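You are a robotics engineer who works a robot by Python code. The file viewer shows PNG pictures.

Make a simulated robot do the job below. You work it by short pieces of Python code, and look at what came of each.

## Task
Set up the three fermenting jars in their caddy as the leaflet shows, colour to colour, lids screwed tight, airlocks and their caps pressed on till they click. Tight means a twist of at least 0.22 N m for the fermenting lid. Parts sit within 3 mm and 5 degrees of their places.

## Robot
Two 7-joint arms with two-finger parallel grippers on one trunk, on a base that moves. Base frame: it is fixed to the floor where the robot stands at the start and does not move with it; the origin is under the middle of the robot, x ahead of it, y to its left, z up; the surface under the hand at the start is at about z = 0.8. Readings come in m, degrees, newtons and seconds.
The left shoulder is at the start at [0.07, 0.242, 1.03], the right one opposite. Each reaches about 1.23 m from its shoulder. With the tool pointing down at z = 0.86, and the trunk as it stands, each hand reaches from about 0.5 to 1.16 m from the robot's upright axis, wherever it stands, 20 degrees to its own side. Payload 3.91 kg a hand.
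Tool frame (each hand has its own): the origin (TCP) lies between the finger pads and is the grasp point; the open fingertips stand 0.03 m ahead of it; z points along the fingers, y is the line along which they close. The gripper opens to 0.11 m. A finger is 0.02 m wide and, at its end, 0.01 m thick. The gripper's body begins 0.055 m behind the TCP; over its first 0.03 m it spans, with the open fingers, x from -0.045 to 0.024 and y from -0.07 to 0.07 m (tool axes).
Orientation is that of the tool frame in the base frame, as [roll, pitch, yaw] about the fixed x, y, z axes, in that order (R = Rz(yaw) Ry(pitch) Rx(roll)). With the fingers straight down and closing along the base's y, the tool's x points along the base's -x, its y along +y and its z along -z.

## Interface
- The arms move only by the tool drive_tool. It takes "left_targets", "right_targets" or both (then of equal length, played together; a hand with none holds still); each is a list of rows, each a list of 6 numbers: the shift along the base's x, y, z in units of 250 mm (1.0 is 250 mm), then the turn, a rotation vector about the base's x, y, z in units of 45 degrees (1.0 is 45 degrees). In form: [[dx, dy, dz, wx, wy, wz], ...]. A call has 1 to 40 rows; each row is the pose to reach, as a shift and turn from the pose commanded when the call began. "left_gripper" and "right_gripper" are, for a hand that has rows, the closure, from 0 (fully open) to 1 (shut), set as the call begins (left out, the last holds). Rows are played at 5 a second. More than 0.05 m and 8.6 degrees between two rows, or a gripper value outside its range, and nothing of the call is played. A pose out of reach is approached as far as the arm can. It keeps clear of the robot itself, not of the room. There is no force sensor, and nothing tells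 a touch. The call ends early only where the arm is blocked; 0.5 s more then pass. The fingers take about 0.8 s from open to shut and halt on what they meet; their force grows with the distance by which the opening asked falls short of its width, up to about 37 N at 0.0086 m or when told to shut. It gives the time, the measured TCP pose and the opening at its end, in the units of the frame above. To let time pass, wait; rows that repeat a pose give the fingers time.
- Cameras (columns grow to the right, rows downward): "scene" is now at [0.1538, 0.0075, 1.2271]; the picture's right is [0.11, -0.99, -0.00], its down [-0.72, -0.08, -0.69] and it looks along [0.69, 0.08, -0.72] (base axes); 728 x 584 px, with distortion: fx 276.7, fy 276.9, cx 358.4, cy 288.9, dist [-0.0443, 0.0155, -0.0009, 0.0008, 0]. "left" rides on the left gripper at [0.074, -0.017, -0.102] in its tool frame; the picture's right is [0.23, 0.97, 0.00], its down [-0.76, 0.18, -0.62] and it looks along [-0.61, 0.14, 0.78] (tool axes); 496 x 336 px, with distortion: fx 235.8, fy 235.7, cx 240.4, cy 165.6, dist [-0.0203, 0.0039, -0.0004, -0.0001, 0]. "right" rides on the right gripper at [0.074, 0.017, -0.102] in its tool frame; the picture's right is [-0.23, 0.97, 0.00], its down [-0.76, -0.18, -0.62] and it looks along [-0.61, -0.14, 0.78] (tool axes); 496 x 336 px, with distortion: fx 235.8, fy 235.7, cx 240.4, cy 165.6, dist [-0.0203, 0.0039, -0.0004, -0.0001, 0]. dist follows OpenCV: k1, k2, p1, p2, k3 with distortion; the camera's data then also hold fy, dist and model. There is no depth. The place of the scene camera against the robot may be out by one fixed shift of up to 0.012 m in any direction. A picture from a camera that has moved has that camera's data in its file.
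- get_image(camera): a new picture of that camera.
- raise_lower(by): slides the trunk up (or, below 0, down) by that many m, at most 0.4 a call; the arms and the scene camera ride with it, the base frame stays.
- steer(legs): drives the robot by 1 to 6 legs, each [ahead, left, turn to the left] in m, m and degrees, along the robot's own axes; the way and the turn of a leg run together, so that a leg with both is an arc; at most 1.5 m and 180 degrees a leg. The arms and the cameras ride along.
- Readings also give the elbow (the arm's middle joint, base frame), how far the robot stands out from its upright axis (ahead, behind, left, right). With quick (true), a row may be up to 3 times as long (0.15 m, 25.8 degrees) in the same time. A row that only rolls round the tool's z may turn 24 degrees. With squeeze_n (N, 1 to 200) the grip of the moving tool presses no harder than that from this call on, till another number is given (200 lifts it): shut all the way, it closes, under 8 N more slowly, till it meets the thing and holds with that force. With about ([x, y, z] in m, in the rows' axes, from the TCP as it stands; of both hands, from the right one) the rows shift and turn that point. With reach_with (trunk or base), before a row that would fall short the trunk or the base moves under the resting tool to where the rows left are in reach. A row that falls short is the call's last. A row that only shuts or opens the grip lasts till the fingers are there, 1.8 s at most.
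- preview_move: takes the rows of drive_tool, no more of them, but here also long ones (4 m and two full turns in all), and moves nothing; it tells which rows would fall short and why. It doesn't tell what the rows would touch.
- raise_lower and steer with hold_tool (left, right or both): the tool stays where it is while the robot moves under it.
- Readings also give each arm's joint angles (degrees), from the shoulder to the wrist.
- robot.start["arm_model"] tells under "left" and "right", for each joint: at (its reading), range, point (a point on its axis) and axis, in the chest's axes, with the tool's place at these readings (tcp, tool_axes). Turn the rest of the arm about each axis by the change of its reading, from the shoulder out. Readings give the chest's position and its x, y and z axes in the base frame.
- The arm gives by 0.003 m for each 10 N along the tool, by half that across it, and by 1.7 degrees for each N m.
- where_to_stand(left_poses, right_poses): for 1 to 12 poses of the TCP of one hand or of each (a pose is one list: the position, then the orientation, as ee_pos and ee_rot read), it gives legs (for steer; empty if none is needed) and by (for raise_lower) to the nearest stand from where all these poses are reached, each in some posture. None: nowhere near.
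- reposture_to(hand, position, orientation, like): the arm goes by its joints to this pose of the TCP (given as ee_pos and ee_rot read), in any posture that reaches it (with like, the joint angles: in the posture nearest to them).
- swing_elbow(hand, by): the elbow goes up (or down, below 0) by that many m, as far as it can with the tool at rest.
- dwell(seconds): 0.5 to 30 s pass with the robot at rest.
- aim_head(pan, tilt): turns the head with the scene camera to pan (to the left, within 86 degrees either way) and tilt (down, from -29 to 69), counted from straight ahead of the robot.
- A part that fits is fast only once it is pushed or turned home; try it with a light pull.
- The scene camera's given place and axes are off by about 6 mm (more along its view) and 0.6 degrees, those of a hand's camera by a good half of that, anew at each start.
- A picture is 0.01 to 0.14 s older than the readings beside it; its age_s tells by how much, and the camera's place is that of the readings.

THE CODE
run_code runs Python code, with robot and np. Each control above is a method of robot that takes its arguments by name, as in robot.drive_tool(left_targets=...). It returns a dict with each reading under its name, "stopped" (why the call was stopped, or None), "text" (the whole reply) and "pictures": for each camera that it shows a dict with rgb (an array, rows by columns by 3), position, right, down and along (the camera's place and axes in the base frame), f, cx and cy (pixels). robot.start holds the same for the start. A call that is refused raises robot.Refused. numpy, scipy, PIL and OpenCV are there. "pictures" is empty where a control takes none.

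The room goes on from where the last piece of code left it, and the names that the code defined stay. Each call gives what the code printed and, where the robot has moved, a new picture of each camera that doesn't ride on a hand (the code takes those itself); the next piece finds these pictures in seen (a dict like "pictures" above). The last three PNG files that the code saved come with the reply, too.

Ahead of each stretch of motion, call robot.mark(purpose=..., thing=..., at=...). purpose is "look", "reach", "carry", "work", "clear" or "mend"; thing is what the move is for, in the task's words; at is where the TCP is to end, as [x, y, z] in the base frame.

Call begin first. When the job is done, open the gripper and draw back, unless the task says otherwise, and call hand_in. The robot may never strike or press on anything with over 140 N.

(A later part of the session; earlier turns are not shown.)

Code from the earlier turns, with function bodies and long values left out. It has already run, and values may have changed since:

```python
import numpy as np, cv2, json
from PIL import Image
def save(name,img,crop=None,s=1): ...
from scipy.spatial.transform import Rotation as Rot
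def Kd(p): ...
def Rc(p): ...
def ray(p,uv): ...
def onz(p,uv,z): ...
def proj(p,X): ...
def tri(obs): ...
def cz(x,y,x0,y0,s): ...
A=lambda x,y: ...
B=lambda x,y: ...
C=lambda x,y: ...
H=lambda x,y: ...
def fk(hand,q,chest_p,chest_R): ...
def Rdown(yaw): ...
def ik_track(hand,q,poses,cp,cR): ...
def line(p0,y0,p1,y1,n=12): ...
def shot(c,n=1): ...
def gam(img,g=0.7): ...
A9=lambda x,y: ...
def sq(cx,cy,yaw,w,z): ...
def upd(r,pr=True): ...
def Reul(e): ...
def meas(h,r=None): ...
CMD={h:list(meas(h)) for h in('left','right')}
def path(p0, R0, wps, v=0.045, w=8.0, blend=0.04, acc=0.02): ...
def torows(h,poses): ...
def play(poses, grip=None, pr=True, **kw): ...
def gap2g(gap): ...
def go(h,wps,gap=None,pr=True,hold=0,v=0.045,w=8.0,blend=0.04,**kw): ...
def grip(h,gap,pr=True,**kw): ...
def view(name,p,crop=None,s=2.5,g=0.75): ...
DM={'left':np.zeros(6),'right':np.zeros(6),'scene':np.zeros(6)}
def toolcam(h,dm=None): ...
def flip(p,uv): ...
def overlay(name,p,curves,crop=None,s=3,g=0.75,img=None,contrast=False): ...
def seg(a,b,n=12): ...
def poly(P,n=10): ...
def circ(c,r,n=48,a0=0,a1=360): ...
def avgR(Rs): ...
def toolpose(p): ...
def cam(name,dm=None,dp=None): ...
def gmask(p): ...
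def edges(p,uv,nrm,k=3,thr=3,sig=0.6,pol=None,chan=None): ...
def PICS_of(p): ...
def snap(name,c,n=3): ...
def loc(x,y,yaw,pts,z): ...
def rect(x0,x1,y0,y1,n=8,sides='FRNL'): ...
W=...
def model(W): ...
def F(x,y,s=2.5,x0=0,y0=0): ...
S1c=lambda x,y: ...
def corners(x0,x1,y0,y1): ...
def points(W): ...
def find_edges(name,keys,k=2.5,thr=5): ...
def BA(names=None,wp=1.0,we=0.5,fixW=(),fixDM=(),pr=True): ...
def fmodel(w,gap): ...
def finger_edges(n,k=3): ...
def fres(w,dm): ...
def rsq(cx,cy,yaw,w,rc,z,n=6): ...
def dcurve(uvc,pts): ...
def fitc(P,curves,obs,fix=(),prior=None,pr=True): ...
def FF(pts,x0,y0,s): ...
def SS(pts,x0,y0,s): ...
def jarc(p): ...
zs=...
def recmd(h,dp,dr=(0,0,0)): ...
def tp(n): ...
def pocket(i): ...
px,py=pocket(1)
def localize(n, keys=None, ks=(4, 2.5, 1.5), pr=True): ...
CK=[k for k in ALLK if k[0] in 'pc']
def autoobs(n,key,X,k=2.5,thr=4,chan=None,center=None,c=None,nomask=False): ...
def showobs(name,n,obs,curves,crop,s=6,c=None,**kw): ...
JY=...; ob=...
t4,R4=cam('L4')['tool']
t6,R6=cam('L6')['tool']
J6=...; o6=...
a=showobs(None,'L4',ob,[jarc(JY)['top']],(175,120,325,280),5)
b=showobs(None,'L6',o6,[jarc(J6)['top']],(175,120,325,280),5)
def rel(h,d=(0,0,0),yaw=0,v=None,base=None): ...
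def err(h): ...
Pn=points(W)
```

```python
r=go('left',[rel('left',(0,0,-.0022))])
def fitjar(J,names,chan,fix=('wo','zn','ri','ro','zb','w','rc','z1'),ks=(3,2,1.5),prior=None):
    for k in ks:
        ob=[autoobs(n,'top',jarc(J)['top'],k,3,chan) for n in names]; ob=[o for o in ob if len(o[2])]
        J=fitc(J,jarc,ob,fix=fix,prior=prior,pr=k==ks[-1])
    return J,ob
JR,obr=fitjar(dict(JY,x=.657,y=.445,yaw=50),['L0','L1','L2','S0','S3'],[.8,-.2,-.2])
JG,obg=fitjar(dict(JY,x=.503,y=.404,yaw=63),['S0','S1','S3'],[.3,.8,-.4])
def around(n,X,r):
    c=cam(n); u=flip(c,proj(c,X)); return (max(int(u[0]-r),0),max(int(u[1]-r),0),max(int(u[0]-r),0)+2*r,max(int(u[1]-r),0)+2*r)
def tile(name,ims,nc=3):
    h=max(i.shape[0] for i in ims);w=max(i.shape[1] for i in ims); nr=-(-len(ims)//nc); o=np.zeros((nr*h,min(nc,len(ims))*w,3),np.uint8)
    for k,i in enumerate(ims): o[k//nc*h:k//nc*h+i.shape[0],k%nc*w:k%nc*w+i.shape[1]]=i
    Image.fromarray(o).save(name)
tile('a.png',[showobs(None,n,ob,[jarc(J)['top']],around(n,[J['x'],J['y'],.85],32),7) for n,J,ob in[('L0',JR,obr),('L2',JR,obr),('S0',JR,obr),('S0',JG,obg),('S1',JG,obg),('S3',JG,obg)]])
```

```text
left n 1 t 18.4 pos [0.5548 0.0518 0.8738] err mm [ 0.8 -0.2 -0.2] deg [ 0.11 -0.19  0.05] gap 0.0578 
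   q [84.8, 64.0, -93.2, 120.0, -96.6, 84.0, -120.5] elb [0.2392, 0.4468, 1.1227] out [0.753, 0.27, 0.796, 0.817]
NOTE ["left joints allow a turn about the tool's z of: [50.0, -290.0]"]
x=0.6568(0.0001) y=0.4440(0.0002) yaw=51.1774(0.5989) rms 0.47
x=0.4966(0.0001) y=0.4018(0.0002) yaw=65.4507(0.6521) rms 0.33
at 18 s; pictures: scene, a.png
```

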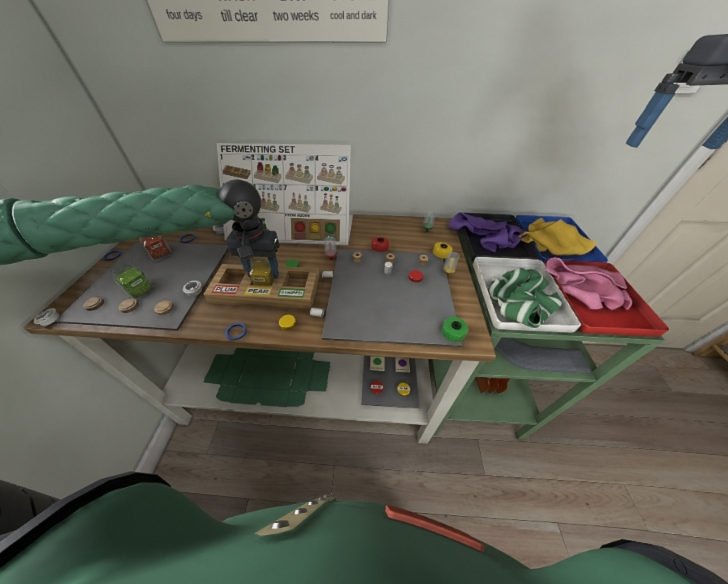

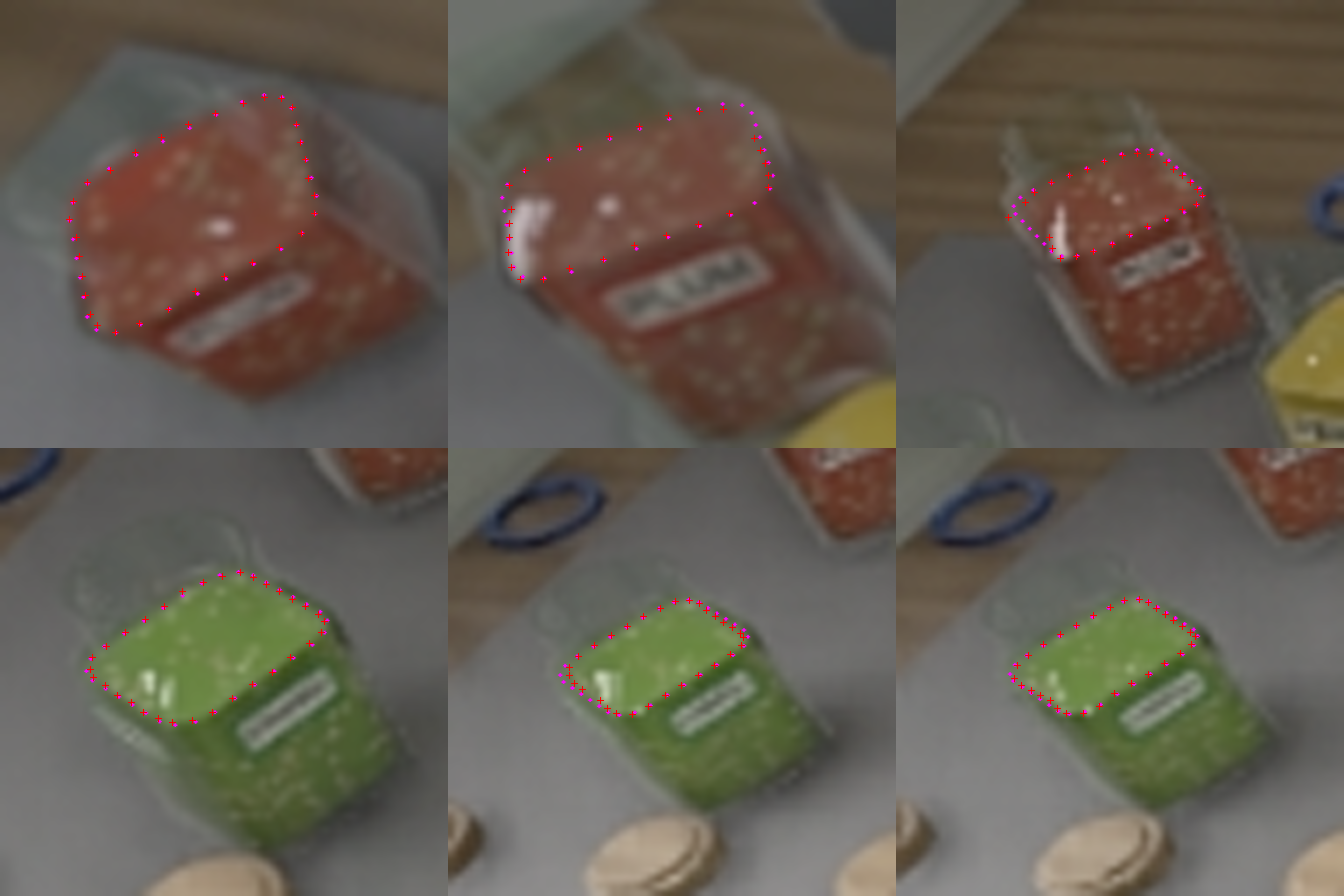

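```python
robot.mark(purpose='clear',thing='yellow jar',at=[px,py,0.95])
def release(h,gap,wps,wait=1,**kw):
    ps=[tuple(CMD[h])]*wait+path(*CMD[h],wps,**kw); return play({h:ps},{h:gap2g(gap)})
r=grip('left',0.082,pr=False)
L8=snap('L8','left',3)
robot.mark(purpose='reach',thing='red jar',at=[JR['x'],JR['y'],0.869])
r=go('left',[((px,py,0.965),None),((JR['x'],JR['y'],0.965),Rdown(231.2)),((JR['x'],JR['y'],0.945),None)],blend=0.03)
L9=snap('L9','left',3)
overlay('a.png',cam('L9'),list(model(W).values())+[jarc(JR)['top']],None,2.5)
c=cam('S3')
for uv in [(47,215),(44,214),(0,252),(0,236)]:
    v=ray(c,uv)[0]
    print(uv,[c['position']+v*(y-c['position'][1])/v[1] for y in(.60,.65)])
```

```text
NOTE ["left joints allow a turn about the tool's z of: [50.0, -290.0]"]
left n 13 t 22.9 pos [0.6561 0.4433 0.945 ] err mm [-0.7 -0.7  0. ] deg [-0.14 -0.02  0.  ] gap 0.0819 
   q [89.2, 74.8, -89.8, 84.0, -90.2, 88.9, -119.5] elb [0.1484, 0.4868, 1.1474] out [0.814, 0.27, 0.828, 0.815]
NOTE ["left joints allow a turn about the tool's z of: [50.0, -290.0]"]
(47, 215) [array([0.5658, 0.6   , 0.9896]), array([0.5964, 0.65  , 0.9684])]
(44, 214) [array([0.562 , 0.6   , 0.9946]), array([0.5924, 0.65  , 0.9738])]
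(0, 252) [array([0.4342, 0.6   , 0.9722]), array([0.4571, 0.65  , 0.95  ])]
(0, 236) [array([0.4588, 0.6   , 0.9984]), array([0.4832, 0.65  , 0.9778])]
at 23 s; pictures: scene, a.png
```

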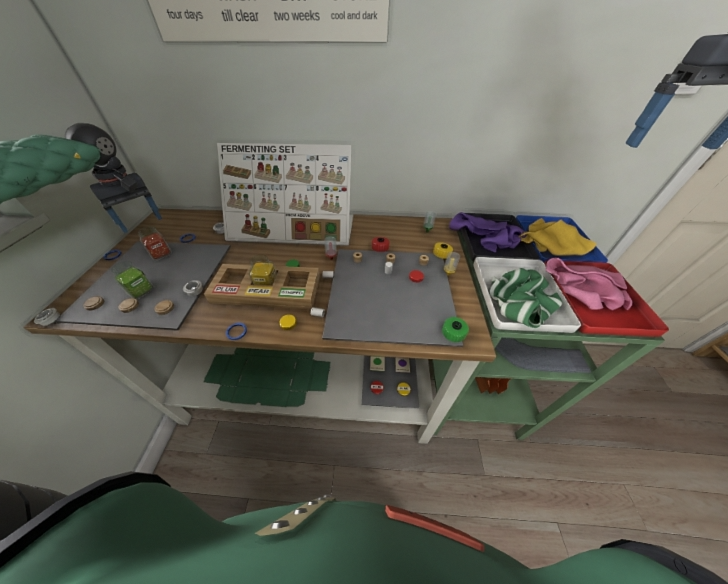

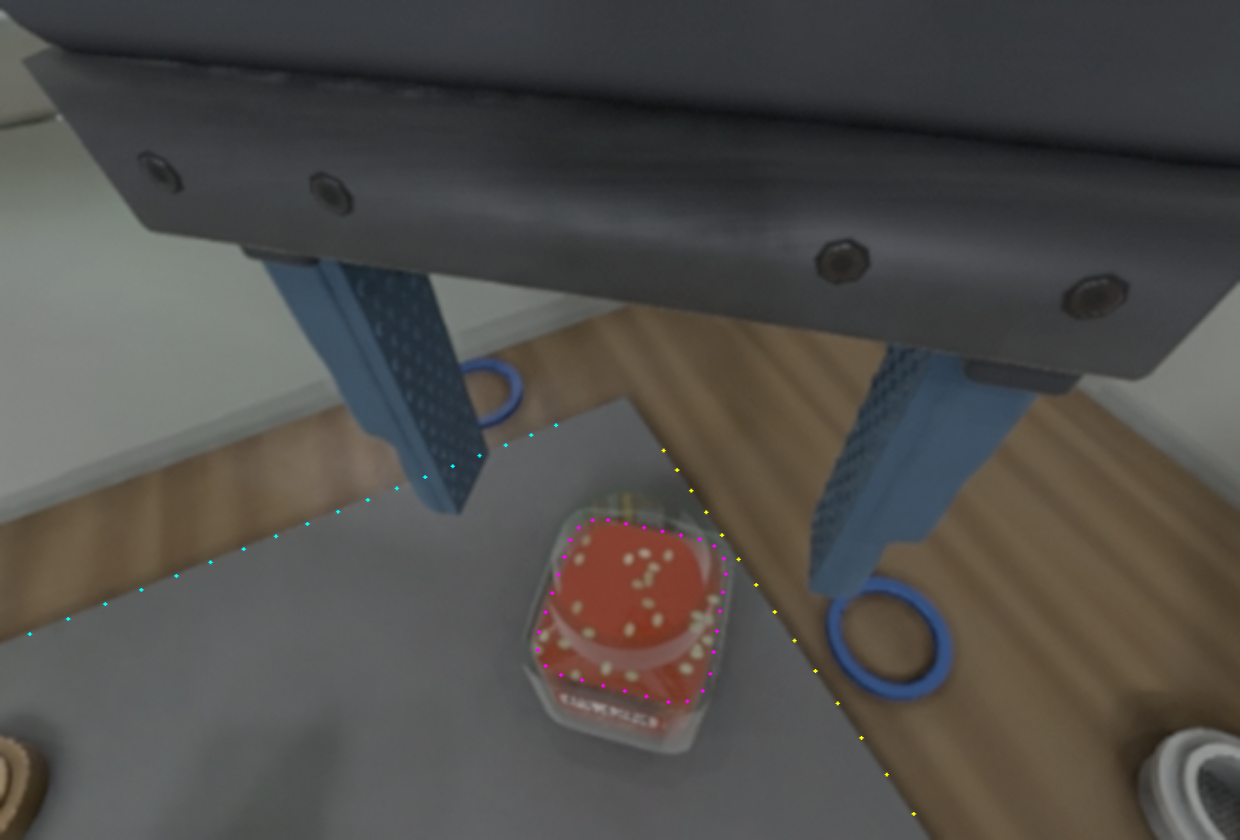

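```python
localize('L9',['mF','mL'])
JR,obr=fitjar(JR,['L9'],[.8,-.2,-.2],ks=(2,1.5))
yw=180+JR['yaw']
r=go('left',[((JR['x'],JR['y'],0.92),Rdown(yw)),((JR['x'],JR['y'],0.869),None,0.03)],pr=False)
L10=snap('L10','left',2)
r=grip('left',0)
px,py=pocket(0)
robot.mark(purpose='carry',thing='red jar',at=[px,py,0.874])
if 0.055<r['left_finger_gap']<0.06:
    r=go('left',[((JR['x'],JR['y'],0.94),None),((px,py+.0,0.94),Rdown(270+W['cyaw'])),((px,py,0.908),None)])
    L11=snap('L11','left',4); localize('L11',[k for k in CK if not k.startswith('p0') and not k.startswith('p1')]+['mR','mN','mF','mL'])
    overlay('a.png',cam('L11'),list(model(W).values()),None,2.5)
```

```text
L9 edges 28 rms 0.15 dp [ 0.34 -0.41 -0.21] [-0.04 -0.02  0.03] tool (array([0.657 , 0.4433, 0.9454]), array([-179.8175,   -0.1075, -128.7897]))
x=0.6562(0.0001) y=0.4436(0.0001) yaw=50.1023(0.5540) rms 0.53
NOTE ["left joints allow a turn about the tool's z of: [50.0, -290.0]"]
left n 1 t 25.3 pos [0.6554 0.4431 0.8671] err mm [-0.8 -0.5 -1.9] deg [-0.13 -0.15  0.2 ] gap 0.0581 
   q [86.5, 74.3, -94.3, 83.5, -90.1, 81.6, -120.4] elb [0.153, 0.4855, 1.1314] out [0.813, 0.27, 0.827, 0.814]
NOTE ["left joints allow a turn about the tool's z of: [50.0, -290.0]"]
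left n 11 t 28.5 pos [0.5515 0.1392 0.9072] err mm [ 0.6 -0.5 -0.8] deg [ 0.21 -0.19 -0.15] gap 0.0581 
   q [86.9, 71.8, -91.9, 118.6, -93.8, 86.0, -40.8] elb [0.1758, 0.4794, 1.1383] out [0.752, 0.27, 0.829, 0.816]
NOTE ["left joints allow a turn about the tool's z of: [130.0, -210.0]"]
L11 edges 23 rms 0.44 dp [ 1.36 -1.48 -0.34] [-0.06 -0.01  0.03] tool (array([0.5528, 0.1383, 0.9073]), array([-179.7745,    0.0715,  -87.7491]))
at 29 s; pictures: scene, a.png
```

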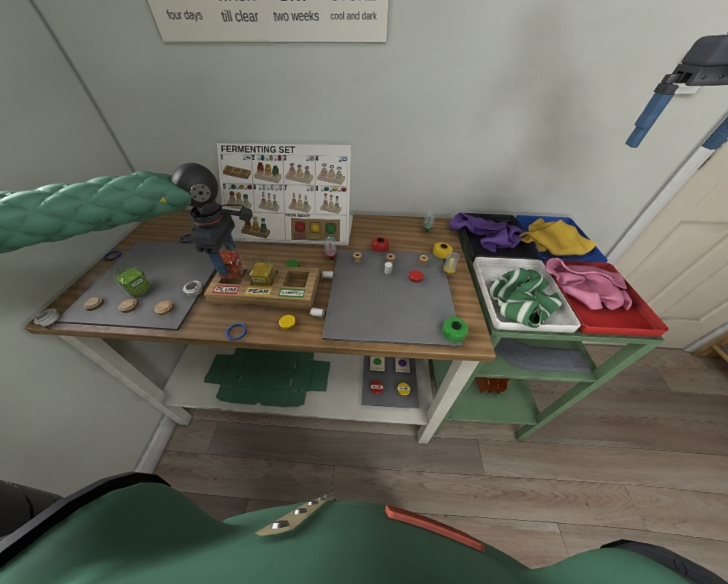

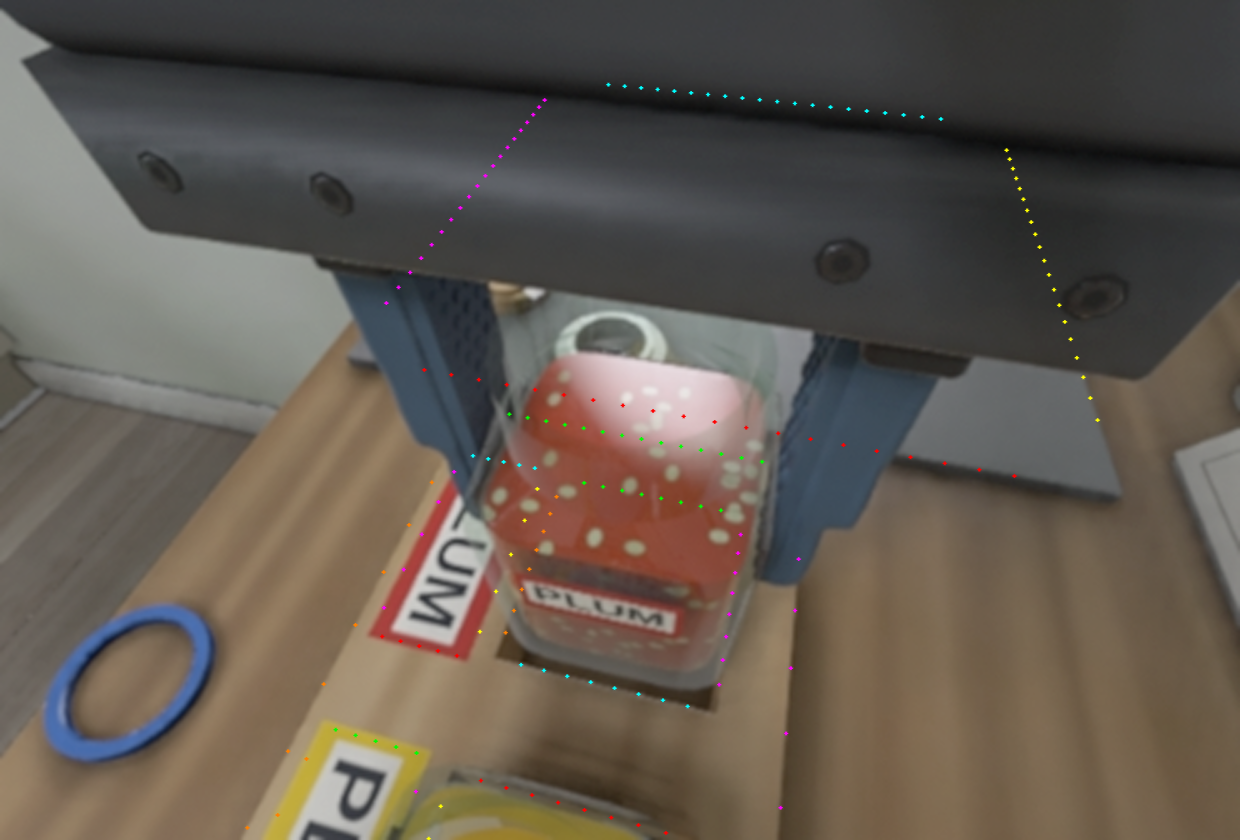

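```python
def tocaddy(X):
    a=np.radians(-W['cyaw']); d=np.array(X)[...,:2]-[W['cx'],W['cy']]; return d@np.array([[np.cos(a),np.sin(a)],[-np.sin(a),np.cos(a)]])
print(tocaddy(onz(cam('L6'),FF([(432,618),(765,705),(369,790),(433,650),(743,733),(397,760)],60,90,3.3),W['cz'])))
W.update(lx0=-.068,lx1=-.036,lw=.033,li0=-.0632,li1=-.0408,liw=.0303)
_model0=model
def model(W):
    M=_model0(W); f=lambda pts:loc(W['cx'],W['cy'],W['cyaw'],pts,W['cz'])
    for i,o in enumerate((1,0,-1)):
        y=o*W['pitch']
        for s,pts in zip('FRNL',rect(W['li0'],W['li1'],y-W['liw'],y+W['liw'],5)): M['i%d%s'%(i,s)]=f(pts)
    return M
ALLK=list(model(W)); LK=[k for k in ALLK if k[0] in 'li']; NOL=[k for k in ALLK if k not in LK]
KEYS={n:NOL for n in['L0','L1','R0','R1','S0','S1','S3']}
KEYS.update(L2=ALLK,L3=ALLK,L6=[k for k in ALLK if k not in('p1F','p1L','p1R')],L7=[k for k in ALLK if k not in('p1F','p1L','p1R','mR')],L9=['mF','mL'],
 L11=['p0R','cF','cN','l0R','i0R','l0N','i0N','l1L','i1L','l1N','i1N'])
for it in range(3):
    for n in KEYS: find_edges(n,KEYS[n],k=2 if n[0]=='L' and it==0 else 1.5)
    if it==0: finger_edges('L9',2.5)
    s=BA(pr=it==2)
print(tp('L11'),pocket(0))
overlay('a.png',cam('L11'),[model(W)[k] for k in KEYS['L11']],(100,170,340,336),5)
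```

```text
[[-0.0373  0.033 ]
 [-0.0371 -0.0333]
 [-0.0667  0.0325]
 [-0.0427  0.0305]
 [-0.0425 -0.0301]
 [-0.0613  0.0296]]
cost 229.2 n 2528
{'cx': 0.5531, 'cy': 0.0519, 'cyaw': 2.3472, 'cz': 0.8388, 'pw': 0.0602, 'pitch': 0.0881, 'cf': 0.0482, 'cn': -0.0718, 'cl': 0.1401, 'lx0': -0.0667, 'lx1': -0.0368, 'lw': 0.033, 'mx': 0.7227, 'my': 0.2393, 'myaw': 2.3073, 'mz': 0.8067, 'ml': 0.3382, 'mw': 0.3289, 'nx': 0.7374, 'ny': -0.1209, 'nyaw': 2.321, 'nl': 0.3388, 'nw': 0.3292, 'tabFL_x': 0.9378, 'tabFL_y': 0.6561, 'tabFL_z': 0.7945, 'st1_x': 0.6921, 'st1_y': -0.1885, 'st1_z': 0.8246, 'st2_x': 0.6949, 'st2_y': -0.2876, 'st2_z': 0.8266, 'st3_x': 0.6991, 'st3_y': -0.3876, 'st3_z': 0.827, 'lidR_x': 0.7691, 'lidR_y': -0.2538, 'lidR_z': 0.8312, 'lidY_x': 0.7587, 'lidY_y': -0.4529, 'lidY_z': 0.831, 'ring1_x': 0.7522, 'ring1_y': 0.4095, 'ring1_z': 0.8012, 'ring2_x': 0.637, 'ring2_y': 0.6057, 'ring2_z': 0.8038, 'fe': 0.0006, 'fw': 0.0094, 'fz': 0.0297, 'fa': -0.0018, 'li0': -0.0667, 'li1': -0.0426, 'liw': 0.0299}
left [-4.25 -0.54  6.95] [-0.21 -0.12 -0.23] sd [0.37 0.16 0.68] [0.04 0.06 0.06]
right [ 2.93 -3.1   3.88] [-0.48 -0.18  0.01] sd [0.45 0.32 0.71] [0.08 0.13 0.1 ]
scene [  1.93   5.73 -15.35] [0.2  0.37 0.14] sd [0.9  1.05 0.9 ] [0.09 0.09 0.08]
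   L0 [-0.1  0.3 -0.1] [-0.01  0.02 -0.02];   L1 [-0.4 -0.3  0. ] [-0.02  0.01 -0.  ];   L11 [ 0.1 -0.6 -0. ] [-0.   -0.    0.03];   L2 [-0.3  0.2  0.7] [-0.   -0.    0.01];   L3 [-0.1 -0.2  0.1] [ 0.03  0.01 -0.01];   L4 [ 0.  -0.1 -0.3] [-0.03  0.01 -0.  ];   L6 [ 0.1  0.6 -0.7] [ 0.03 -0.01 -0.01];   L7 [ 0.6 -0.2  0.2] [ 0.02 -0.05  0.01];   L9 [-0.1  0.  -0. ] [ 0.    0.02 -0.  ];   R0 [0.2 0.1 0. ] [ 0.01 -0.02 -0.02];   R1 [-0.   0.2  0.1] [ 0.05 -0.    0.  ];   S0 [0.1 0.3 0.1] [ 0.    0.03 -0.02];   S1 [-0.1 -0.1  0. ] [-0.01 -0.02  0.  ];   S3 [-0.1 -0.2 -0. ] [ 0.   -0.02  0.  ];
(array([0.5516, 0.1392, 0.9076]), array([-179.7865,    0.1296,  -87.749 ])) [0.5495 0.1399]
at 29 s; pictures: a.png
```

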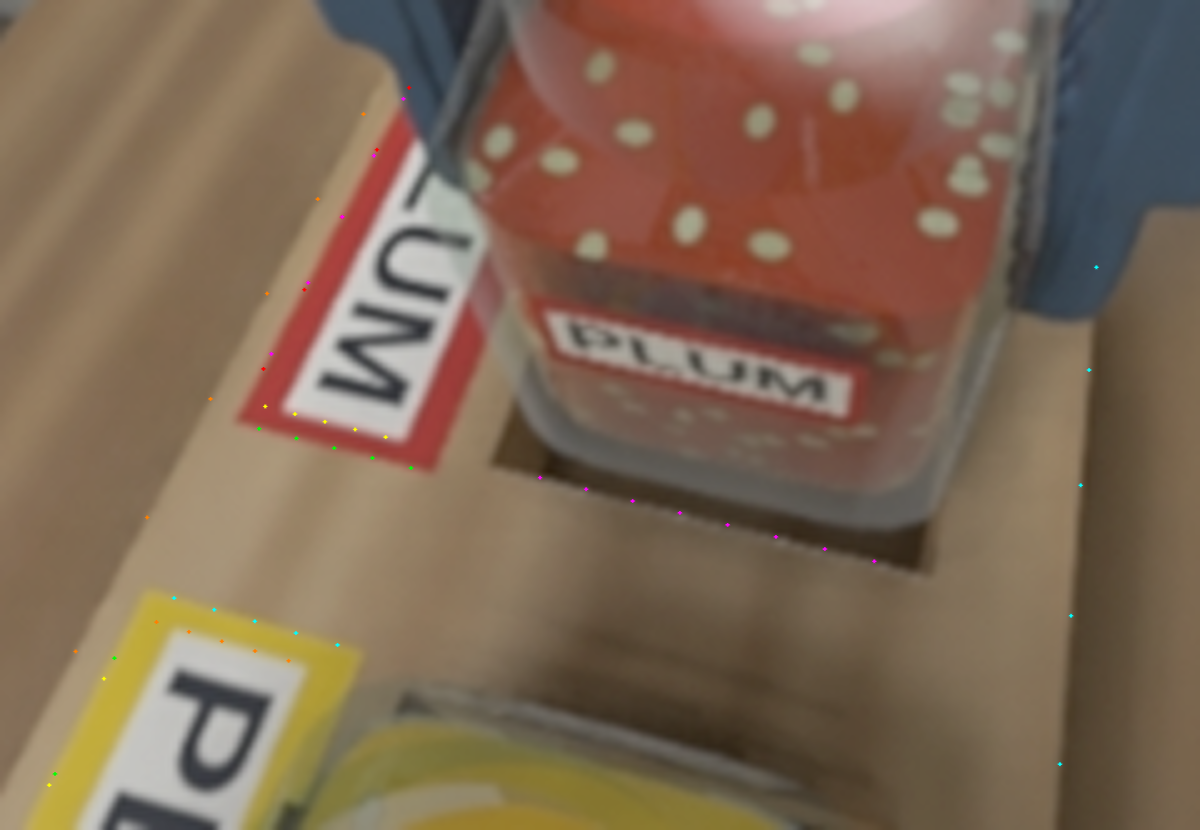

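```python
W['li0']=-.0611
for it in range(2):
    for n in KEYS: find_edges(n,KEYS[n],k=1.5)
    s=BA(pr=False)
print({k:round(W[k],4) for k in('cx','cy','cz','cyaw','mz','li0','fw','fe','fz')},DM)
def heldjar(n,ngrasp,yaw,chan):
    t,R=cam(n)['tool']; tg,_=cam(ngrasp)['tool']; z=W['mz']+0.058+t[2]-tg[2]
    Jh=dict(JY,x=t[0],y=t[1],yaw=yaw,z1=z)
    for k in(3,2,1.5):
        o=[autoobs(n,'top',jarc(Jh)['top'],k,2,chan,nomask=True)]
        Jh=fitc(Jh,jarc,o,fix=('wo','zn','ri','ro','zb','w','rc'),prior={'z1':(z,.0003)},pr=k==1.5)
    print('tool',tp(n),'z pred',z); return Jh,o
Jh,o=heldjar('L11','L10',2.3,[.8,-.2,-.2]); print(pocket(0))
showobs('a.png','L11',o,[jarc(Jh)['top']],(175,120,325,290),6)
```

```text
{'cx': np.float64(0.5531), 'cy': np.float64(0.0519), 'cz': np.float64(0.8388), 'cyaw': np.float64(2.3478), 'mz': np.float64(0.8067), 'li0': np.float64(-0.0611), 'fw': np.float64(0.0095), 'fe': np.float64(0.0006), 'fz': np.float64(0.0297)} {'left': array([-0.0043, -0.0005,  0.0069, -0.0036, -0.002 , -0.0041]), 'right': array([ 0.0029, -0.0031,  0.0039, -0.0084, -0.0031,  0.0003]), 'scene': array([ 0.0019,  0.0058, -0.0154,  0.0035,  0.0064,  0.0024])}
x=0.5515(0.0001) y=0.1391(0.0001) yaw=3.3148(0.4173) z1=0.9046(0.0001) rms 0.57
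tool (array([0.5516, 0.1393, 0.9076]), array([-179.7868,    0.124 ,  -87.7535])) z pred 0.9046902375842018
[0.5495 0.1399]
at 29 s; pictures: a.png
```

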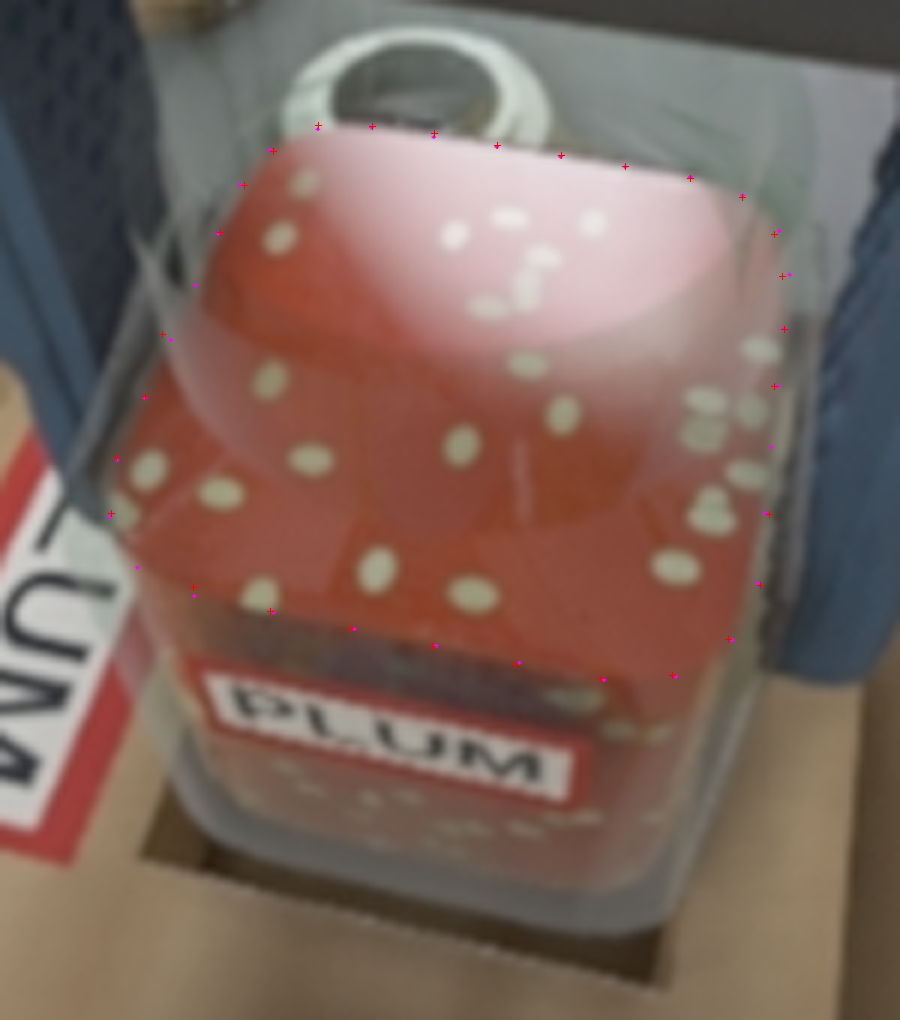

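```python
def dropjar(d,dyaw,zend):
    r=go('left',[rel('left',(d[0],d[1],-.003),dyaw,.008),rel('left',(d[0],d[1],-.0135),dyaw,.008)])
    if err('left')[2]>1.8: print('BLOCKED'); return False
    p=CMD['left'][0].copy(); p[2]=zend
    r=go('left',[(p,None,.012)]); return err('left')[2]<2
ok=dropjar((-.002,.0008),-.6,0.8725)
if ok:
    robot.mark(purpose='clear',thing='red jar',at=[px,py,0.96])
    r=grip('left',0.082,pr=False)
    L12=snap('L12','left',3)
    robot.mark(purpose='reach',thing='green jar',at=[JG['x'],JG['y'],0.869])
    p=CMD['left'][0]
    r=go('left',[((p[0],p[1],0.965),None),((JG['x'],JG['y'],0.965),Rdown(245)),((JG['x'],JG['y'],0.945),None)],blend=0.03)
    L13=snap('L13','left',3); localize('L13',['mF','mL','mN'])
    JG,obg=fitjar(dict(JG,z1=W['mz']+.058),['L13'],[.3,.8,-.4],ks=(4,2,1.5))
    overlay('a.png',cam('L13'),list(model(W).values())+[jarc(JG)['top']],None,2.5)
    view('b.png',L12)
```

```text
left n 2 t 29.4 pos [0.5481 0.1415 0.893 ] err mm [-0.8  1.  -1.5] deg [ 0.2   0.01 -0.05] gap 0.0581 
   q [85.8, 72.0, -92.2, 118.7, -94.7, 85.0, -41.2] elb [0.1717, 0.4804, 1.1338] out [0.753, 0.27, 0.83, 0.816]
NOTE ["left joints allow a turn about the tool's z of: [130.0, -210.0]"]
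left n 3 t 30.4 pos [0.5492 0.1395 0.8717] err mm [ 0.3 -1.  -0.8] deg [ 0.2   0.01 -0.05] gap 0.0581 
   q [84.1, 71.7, -92.7, 118.3, -96.2, 83.4, -41.1] elb [0.1775, 0.4766, 1.1266] out [0.752, 0.27, 0.829, 0.816]
NOTE ["left joints allow a turn about the tool's z of: [130.0, -210.0]"]
NOTE ["left joints allow a turn about the tool's z of: [130.0, -210.0]"]
left n 10 t 34.3 pos [0.4974 0.4007 0.9445] err mm [ 0.8 -1.1 -0.5] deg [-0.  -0.   0.1] gap 0.0818 
   q [83.9, 90.6, -85.2, 108.2, -90.5, 88.3, -97.1] elb [0.0028, 0.517, 1.155] out [0.753, 0.27, 0.859, 0.815]
NOTE ["left joints allow a turn about the tool's z of: [70.0, -270.0]"]
L13 edges 29 rms 0.18 dp [ 0.5   0.41 -0.74] [ 0.02  0.   -0.02] tool (array([0.4978, 0.4016, 0.9444]), array([-179.9568,   -0.0098, -114.8793]))
x=0.4950(0.0001) y=0.4021(0.0001) yaw=66.0305(0.4242) rms 0.44
at 34 s; pictures: scene, a.png, b.png
```

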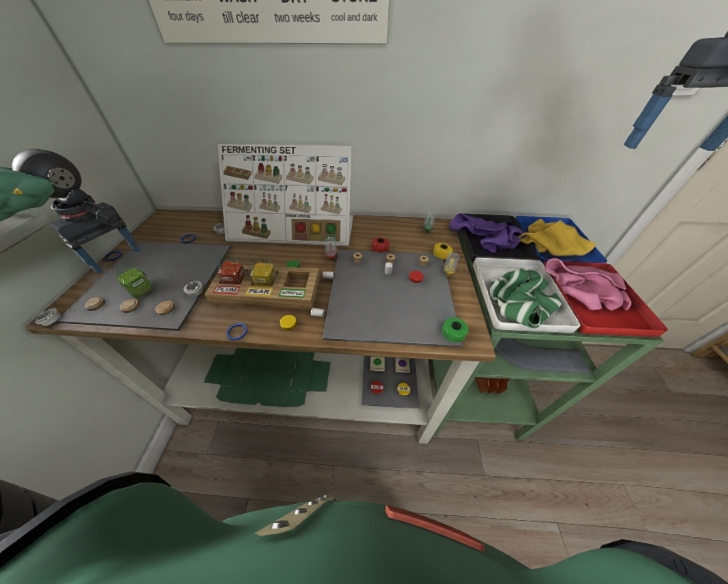

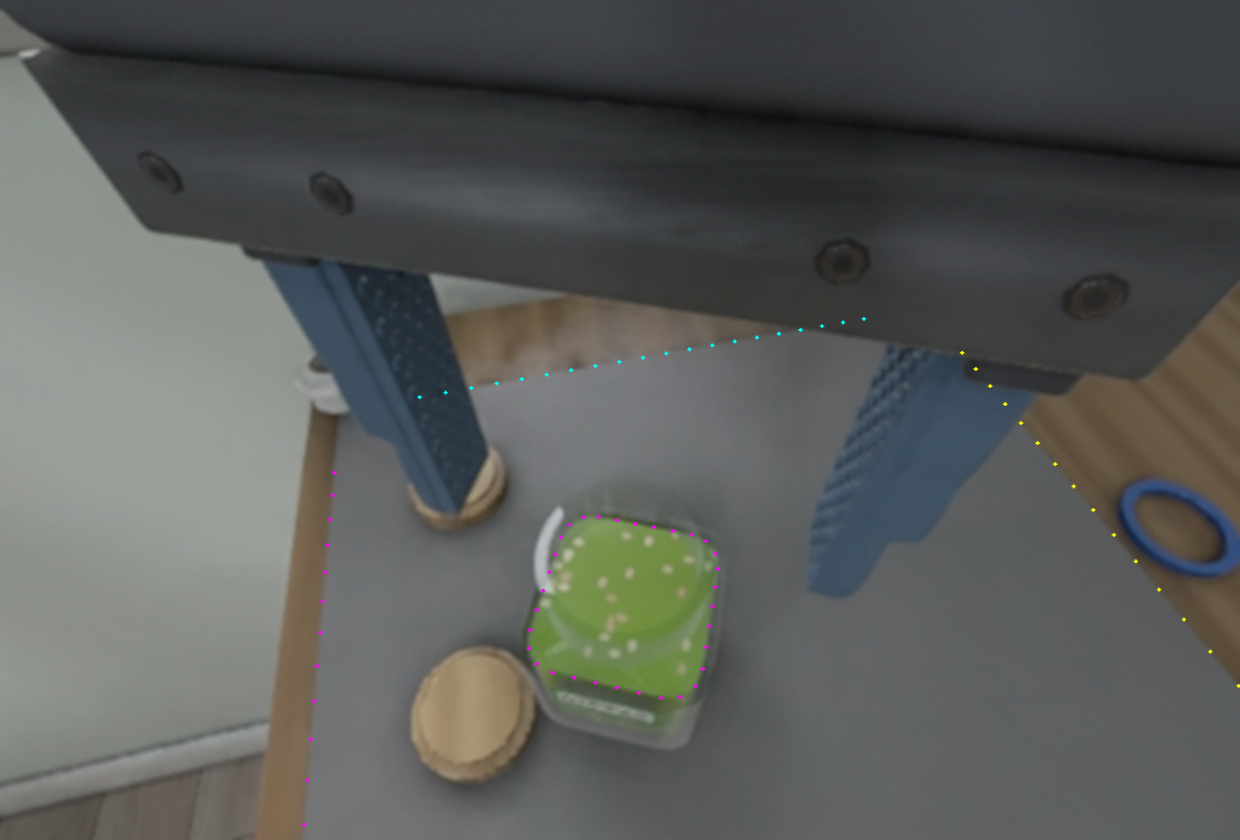

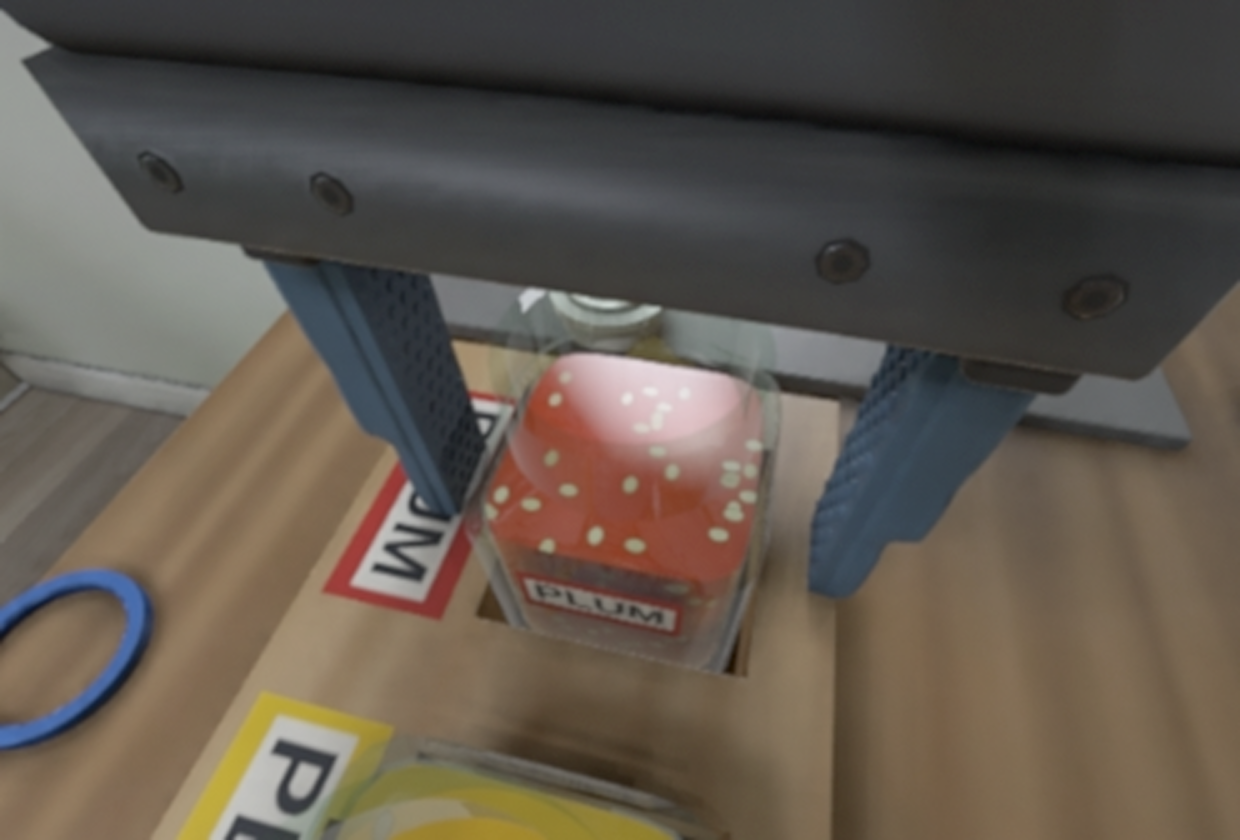

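```python
print('floor line',onz(cam('L13'),[F(5,814),F(265,752)],0.0),'table edge',onz(cam('L13'),[F(450,315),F(570,297)],0.801),onz(cam('L9'),[F(5,522),F(335,409),F(620,308)],0.801))
yw=180+JG['yaw']-.3
r=go('left',[((JG['x']-.0008,JG['y']+.0003,0.92),Rdown(yw)),((JG['x']-.0008,JG['y']+.0003,0.869),None,0.03)],pr=False)
L14=snap('L14','left',2)
r=grip('left',0)
px,py=pocket(2)
robot.mark(purpose='carry',thing='green jar',at=[px,py,0.874])
if 0.055<r['left_finger_gap']<0.06:
    r=go('left',[((JG['x'],JG['y'],0.92),None),((0.51,0.30,0.99),Rdown(252)),((px-.0007,py,0.99),Rdown(270+W['cyaw'])),((px-.0007,py,0.909),None)],blend=0.03)
    L15=snap('L15','left',4); KEYS['L15']=['p2R','cF','cN','cR','l2R','i2R','l2N','i2N','nL']; localize('L15',KEYS['L15'])
    Jh,o=heldjar('L15','L14',2.3,[.3,.8,-.4]); print(pocket(2))
    overlay('a.png',cam('L15'),[model(W)[k] for k in KEYS['L15']]+[jarc(Jh)['top']],None,2.5)
```

```text
floor line [[-0.4321  0.6058  0.    ]
 [-0.0597  0.6179  0.    ]] table edge [[0.4269 0.6261 0.801 ]
 [0.5012 0.628  0.801 ]] [[0.4161 0.627  0.801 ]
 [0.5672 0.6313 0.801 ]
 [0.7387 0.64   0.801 ]]
NOTE ["left joints allow a turn about the tool's z of: [70.0, -260.0]"]
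left n 1 t 36.6 pos [0.495  0.4019 0.8693] err mm [ 0.8 -0.5  0.3] deg [ 0.09 -0.04 -0.03] gap 0.0577 
   q [78.2, 90.1, -87.8, 107.6, -93.1, 80.5, -96.4] elb [0.0092, 0.5159, 1.1448] out [0.753, 0.27, 0.859, 0.814]
NOTE ["left joints allow a turn about the tool's z of: [70.0, -260.0]"]
left n 15 t 40.7 pos [ 0.5552 -0.0358  0.909 ] err mm [-0.8  0.4  0. ] deg [ 0.4   0.12 -0.25] gap 0.0577 
   q [81.3, 55.7, -84.9, 120.9, -95.8, 90.8, -22.9] elb [0.3046, 0.4004, 1.099] out [0.753, 0.27, 0.749, 0.817]
NOTE ["left joints allow a turn about the tool's z of: [150.0, -190.0]"]
L15 edges 39 rms 0.18 dp [ 0.76 -0.44 -0.27] [-0.01 -0.02  0.02] tool (array([ 0.5564, -0.0365,  0.9087]), array([179.8819,   0.3058, -87.9067]))
x=0.5562(0.0001) y=-0.0358(0.0001) yaw=2.8432(0.4037) z1=0.9037(0.0001) rms 0.49
tool (array([ 0.5564, -0.0365,  0.9087]), array([179.8819,   0.3058, -87.9067])) z pred 0.9036817616806219
[ 0.5567 -0.0362]
at 41 s; pictures: scene, a.png
```

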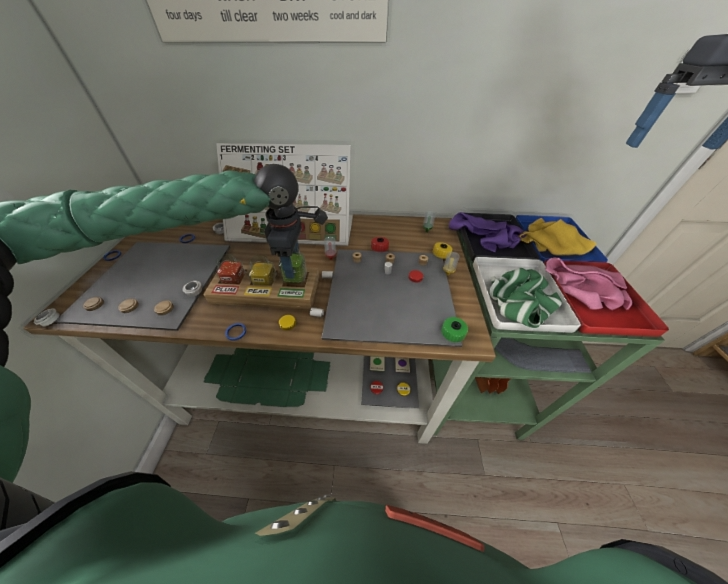

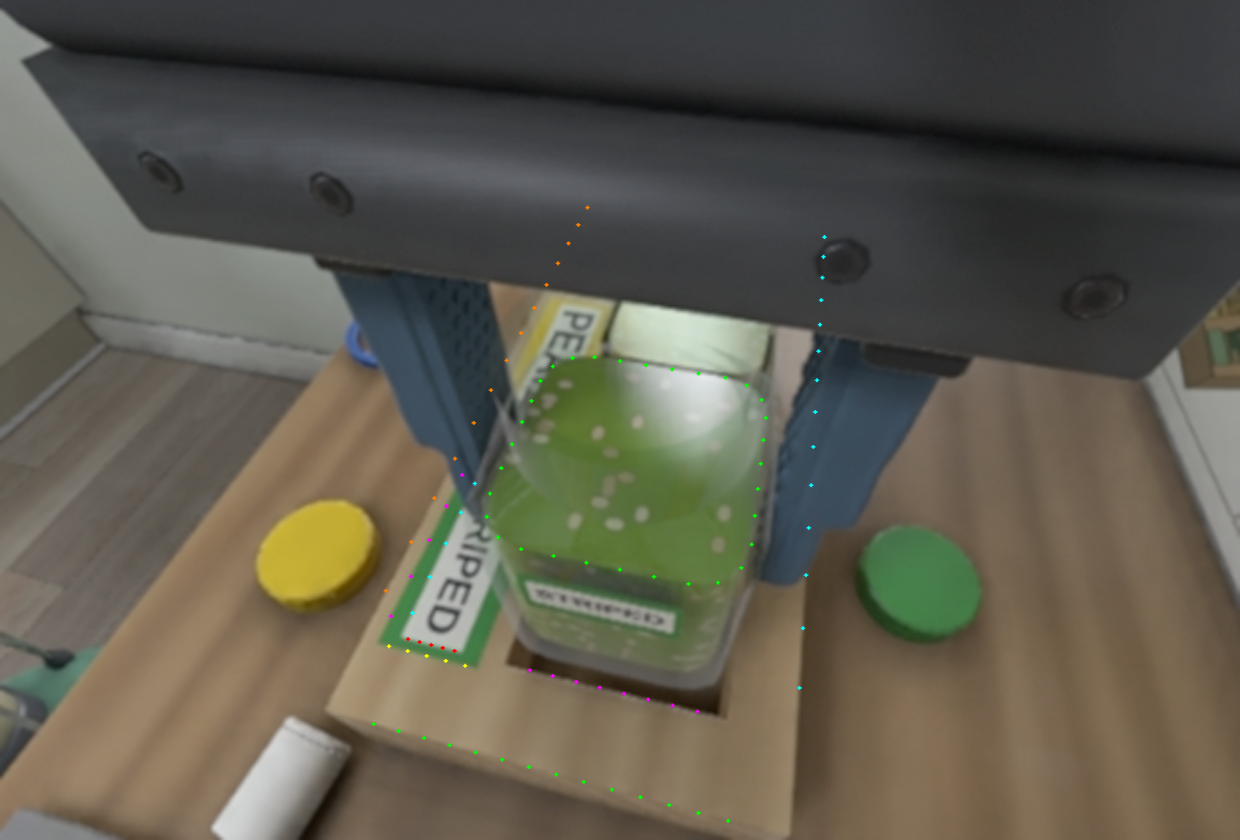

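```python
ok=dropjar((.0004,-.0004),-.2,0.8745)
if ok:
    robot.mark(purpose='clear',thing='green jar',at=[px,py,0.96])
    r=grip('left',0.078,pr=False)
    L16=snap('L16','left',3)
def strc(p):
    c=lambda r,z:circ((p['x'],p['y'],p['z']+z),r)
    return {'ci':c(p['ri'],p['hc']),'co':c(p['rc'],p['hc']),'fo':c(p['rf'],p['hf']),'fb':c(p['rf'],p['hf']-p['tf']),'b':c(p['rb'],0)}
obs=[('L2','ci',FF([(232,460),(300,345),(490,243),(598,335),(520,480),(340,565)],55,200,14)),
('L2','co',FF([(640,330),(560,490),(350,605)],55,200,14)),
('L2','fo',FF([(148,540),(200,375),(570,175),(730,330),(600,555),(330,698)],55,200,14)),
('L2','b',FF([(770,450),(690,610),(560,690)],55,200,14)),
('S0','ci',SS([(935,805),(1020,748),(1072,790),(985,850)],150,200,9)),('S0','fo',SS([(900,825),(1030,732),(1112,795)],150,200,9)),('S0','b',SS([(1020,918)],150,200,9)),
('L11','ci',FF([(330,100),(420,45),(500,105)],175,120,6)),('L11','fo',FF([(283,115),(552,125)],175,120,6))]
ST2=fitc(dict(x=.517,y=.25,z=W['mz'],ri=.014,hc=.022,rc=.017,rf=.0245,hf=.017,tf=.002,rb=.02),strc,obs,fix=('z','tf'))
tile('a.png',[showobs(None,n,obs,list(strc(ST2).values()),around(n,[ST2['x'],ST2['y'],.82],r_),240/r_) for n,r_ in[('L2',30),('S0',20),('L11',30),('L1',20),('S1',15),('L12',30)]])
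overlay('b.png',cam('L9'),[],(440,275,496,336),12)
```

```text
left n 2 t 41.6 pos [ 0.5578 -0.0366  0.8963] err mm [ 1.4 -0.   0.8] deg [ 0.4   0.11 -0.05] gap 0.0577 
   q [80.3, 55.5, -85.4, 120.6, -96.9, 90.1, -23.0] elb [0.3061, 0.3991, 1.0961] out [0.753, 0.27, 0.748, 0.817]
NOTE ["left joints allow a turn about the tool's z of: [150.0, -190.0]"]
left n 3 t 42.5 pos [ 0.5556 -0.0366  0.8749] err mm [-0.8 -0.   0.4] deg [ 0.4   0.11 -0.05] gap 0.0577 
   q [79.1, 55.4, -86.7, 120.3, -98.6, 88.4, -23.0] elb [0.303, 0.4001, 1.0917] out [0.752, 0.27, 0.746, 0.818]
NOTE ["left joints allow a turn about the tool's z of: [150.0, -190.0]"]
NOTE ["left joints allow a turn about the tool's z of: [150.0, -190.0]"]
x=0.5105(0.0001) y=0.2466(0.0003) ri=0.0151(0.0002) hc=0.0216(0.0004) rc=0.0184(0.0003) rf=0.0243(0.0002) hf=0.0181(0.0005) rb=0.0197(0.0004) rms 0.35
at 43 s; pictures: scene, a.png, b.png
```

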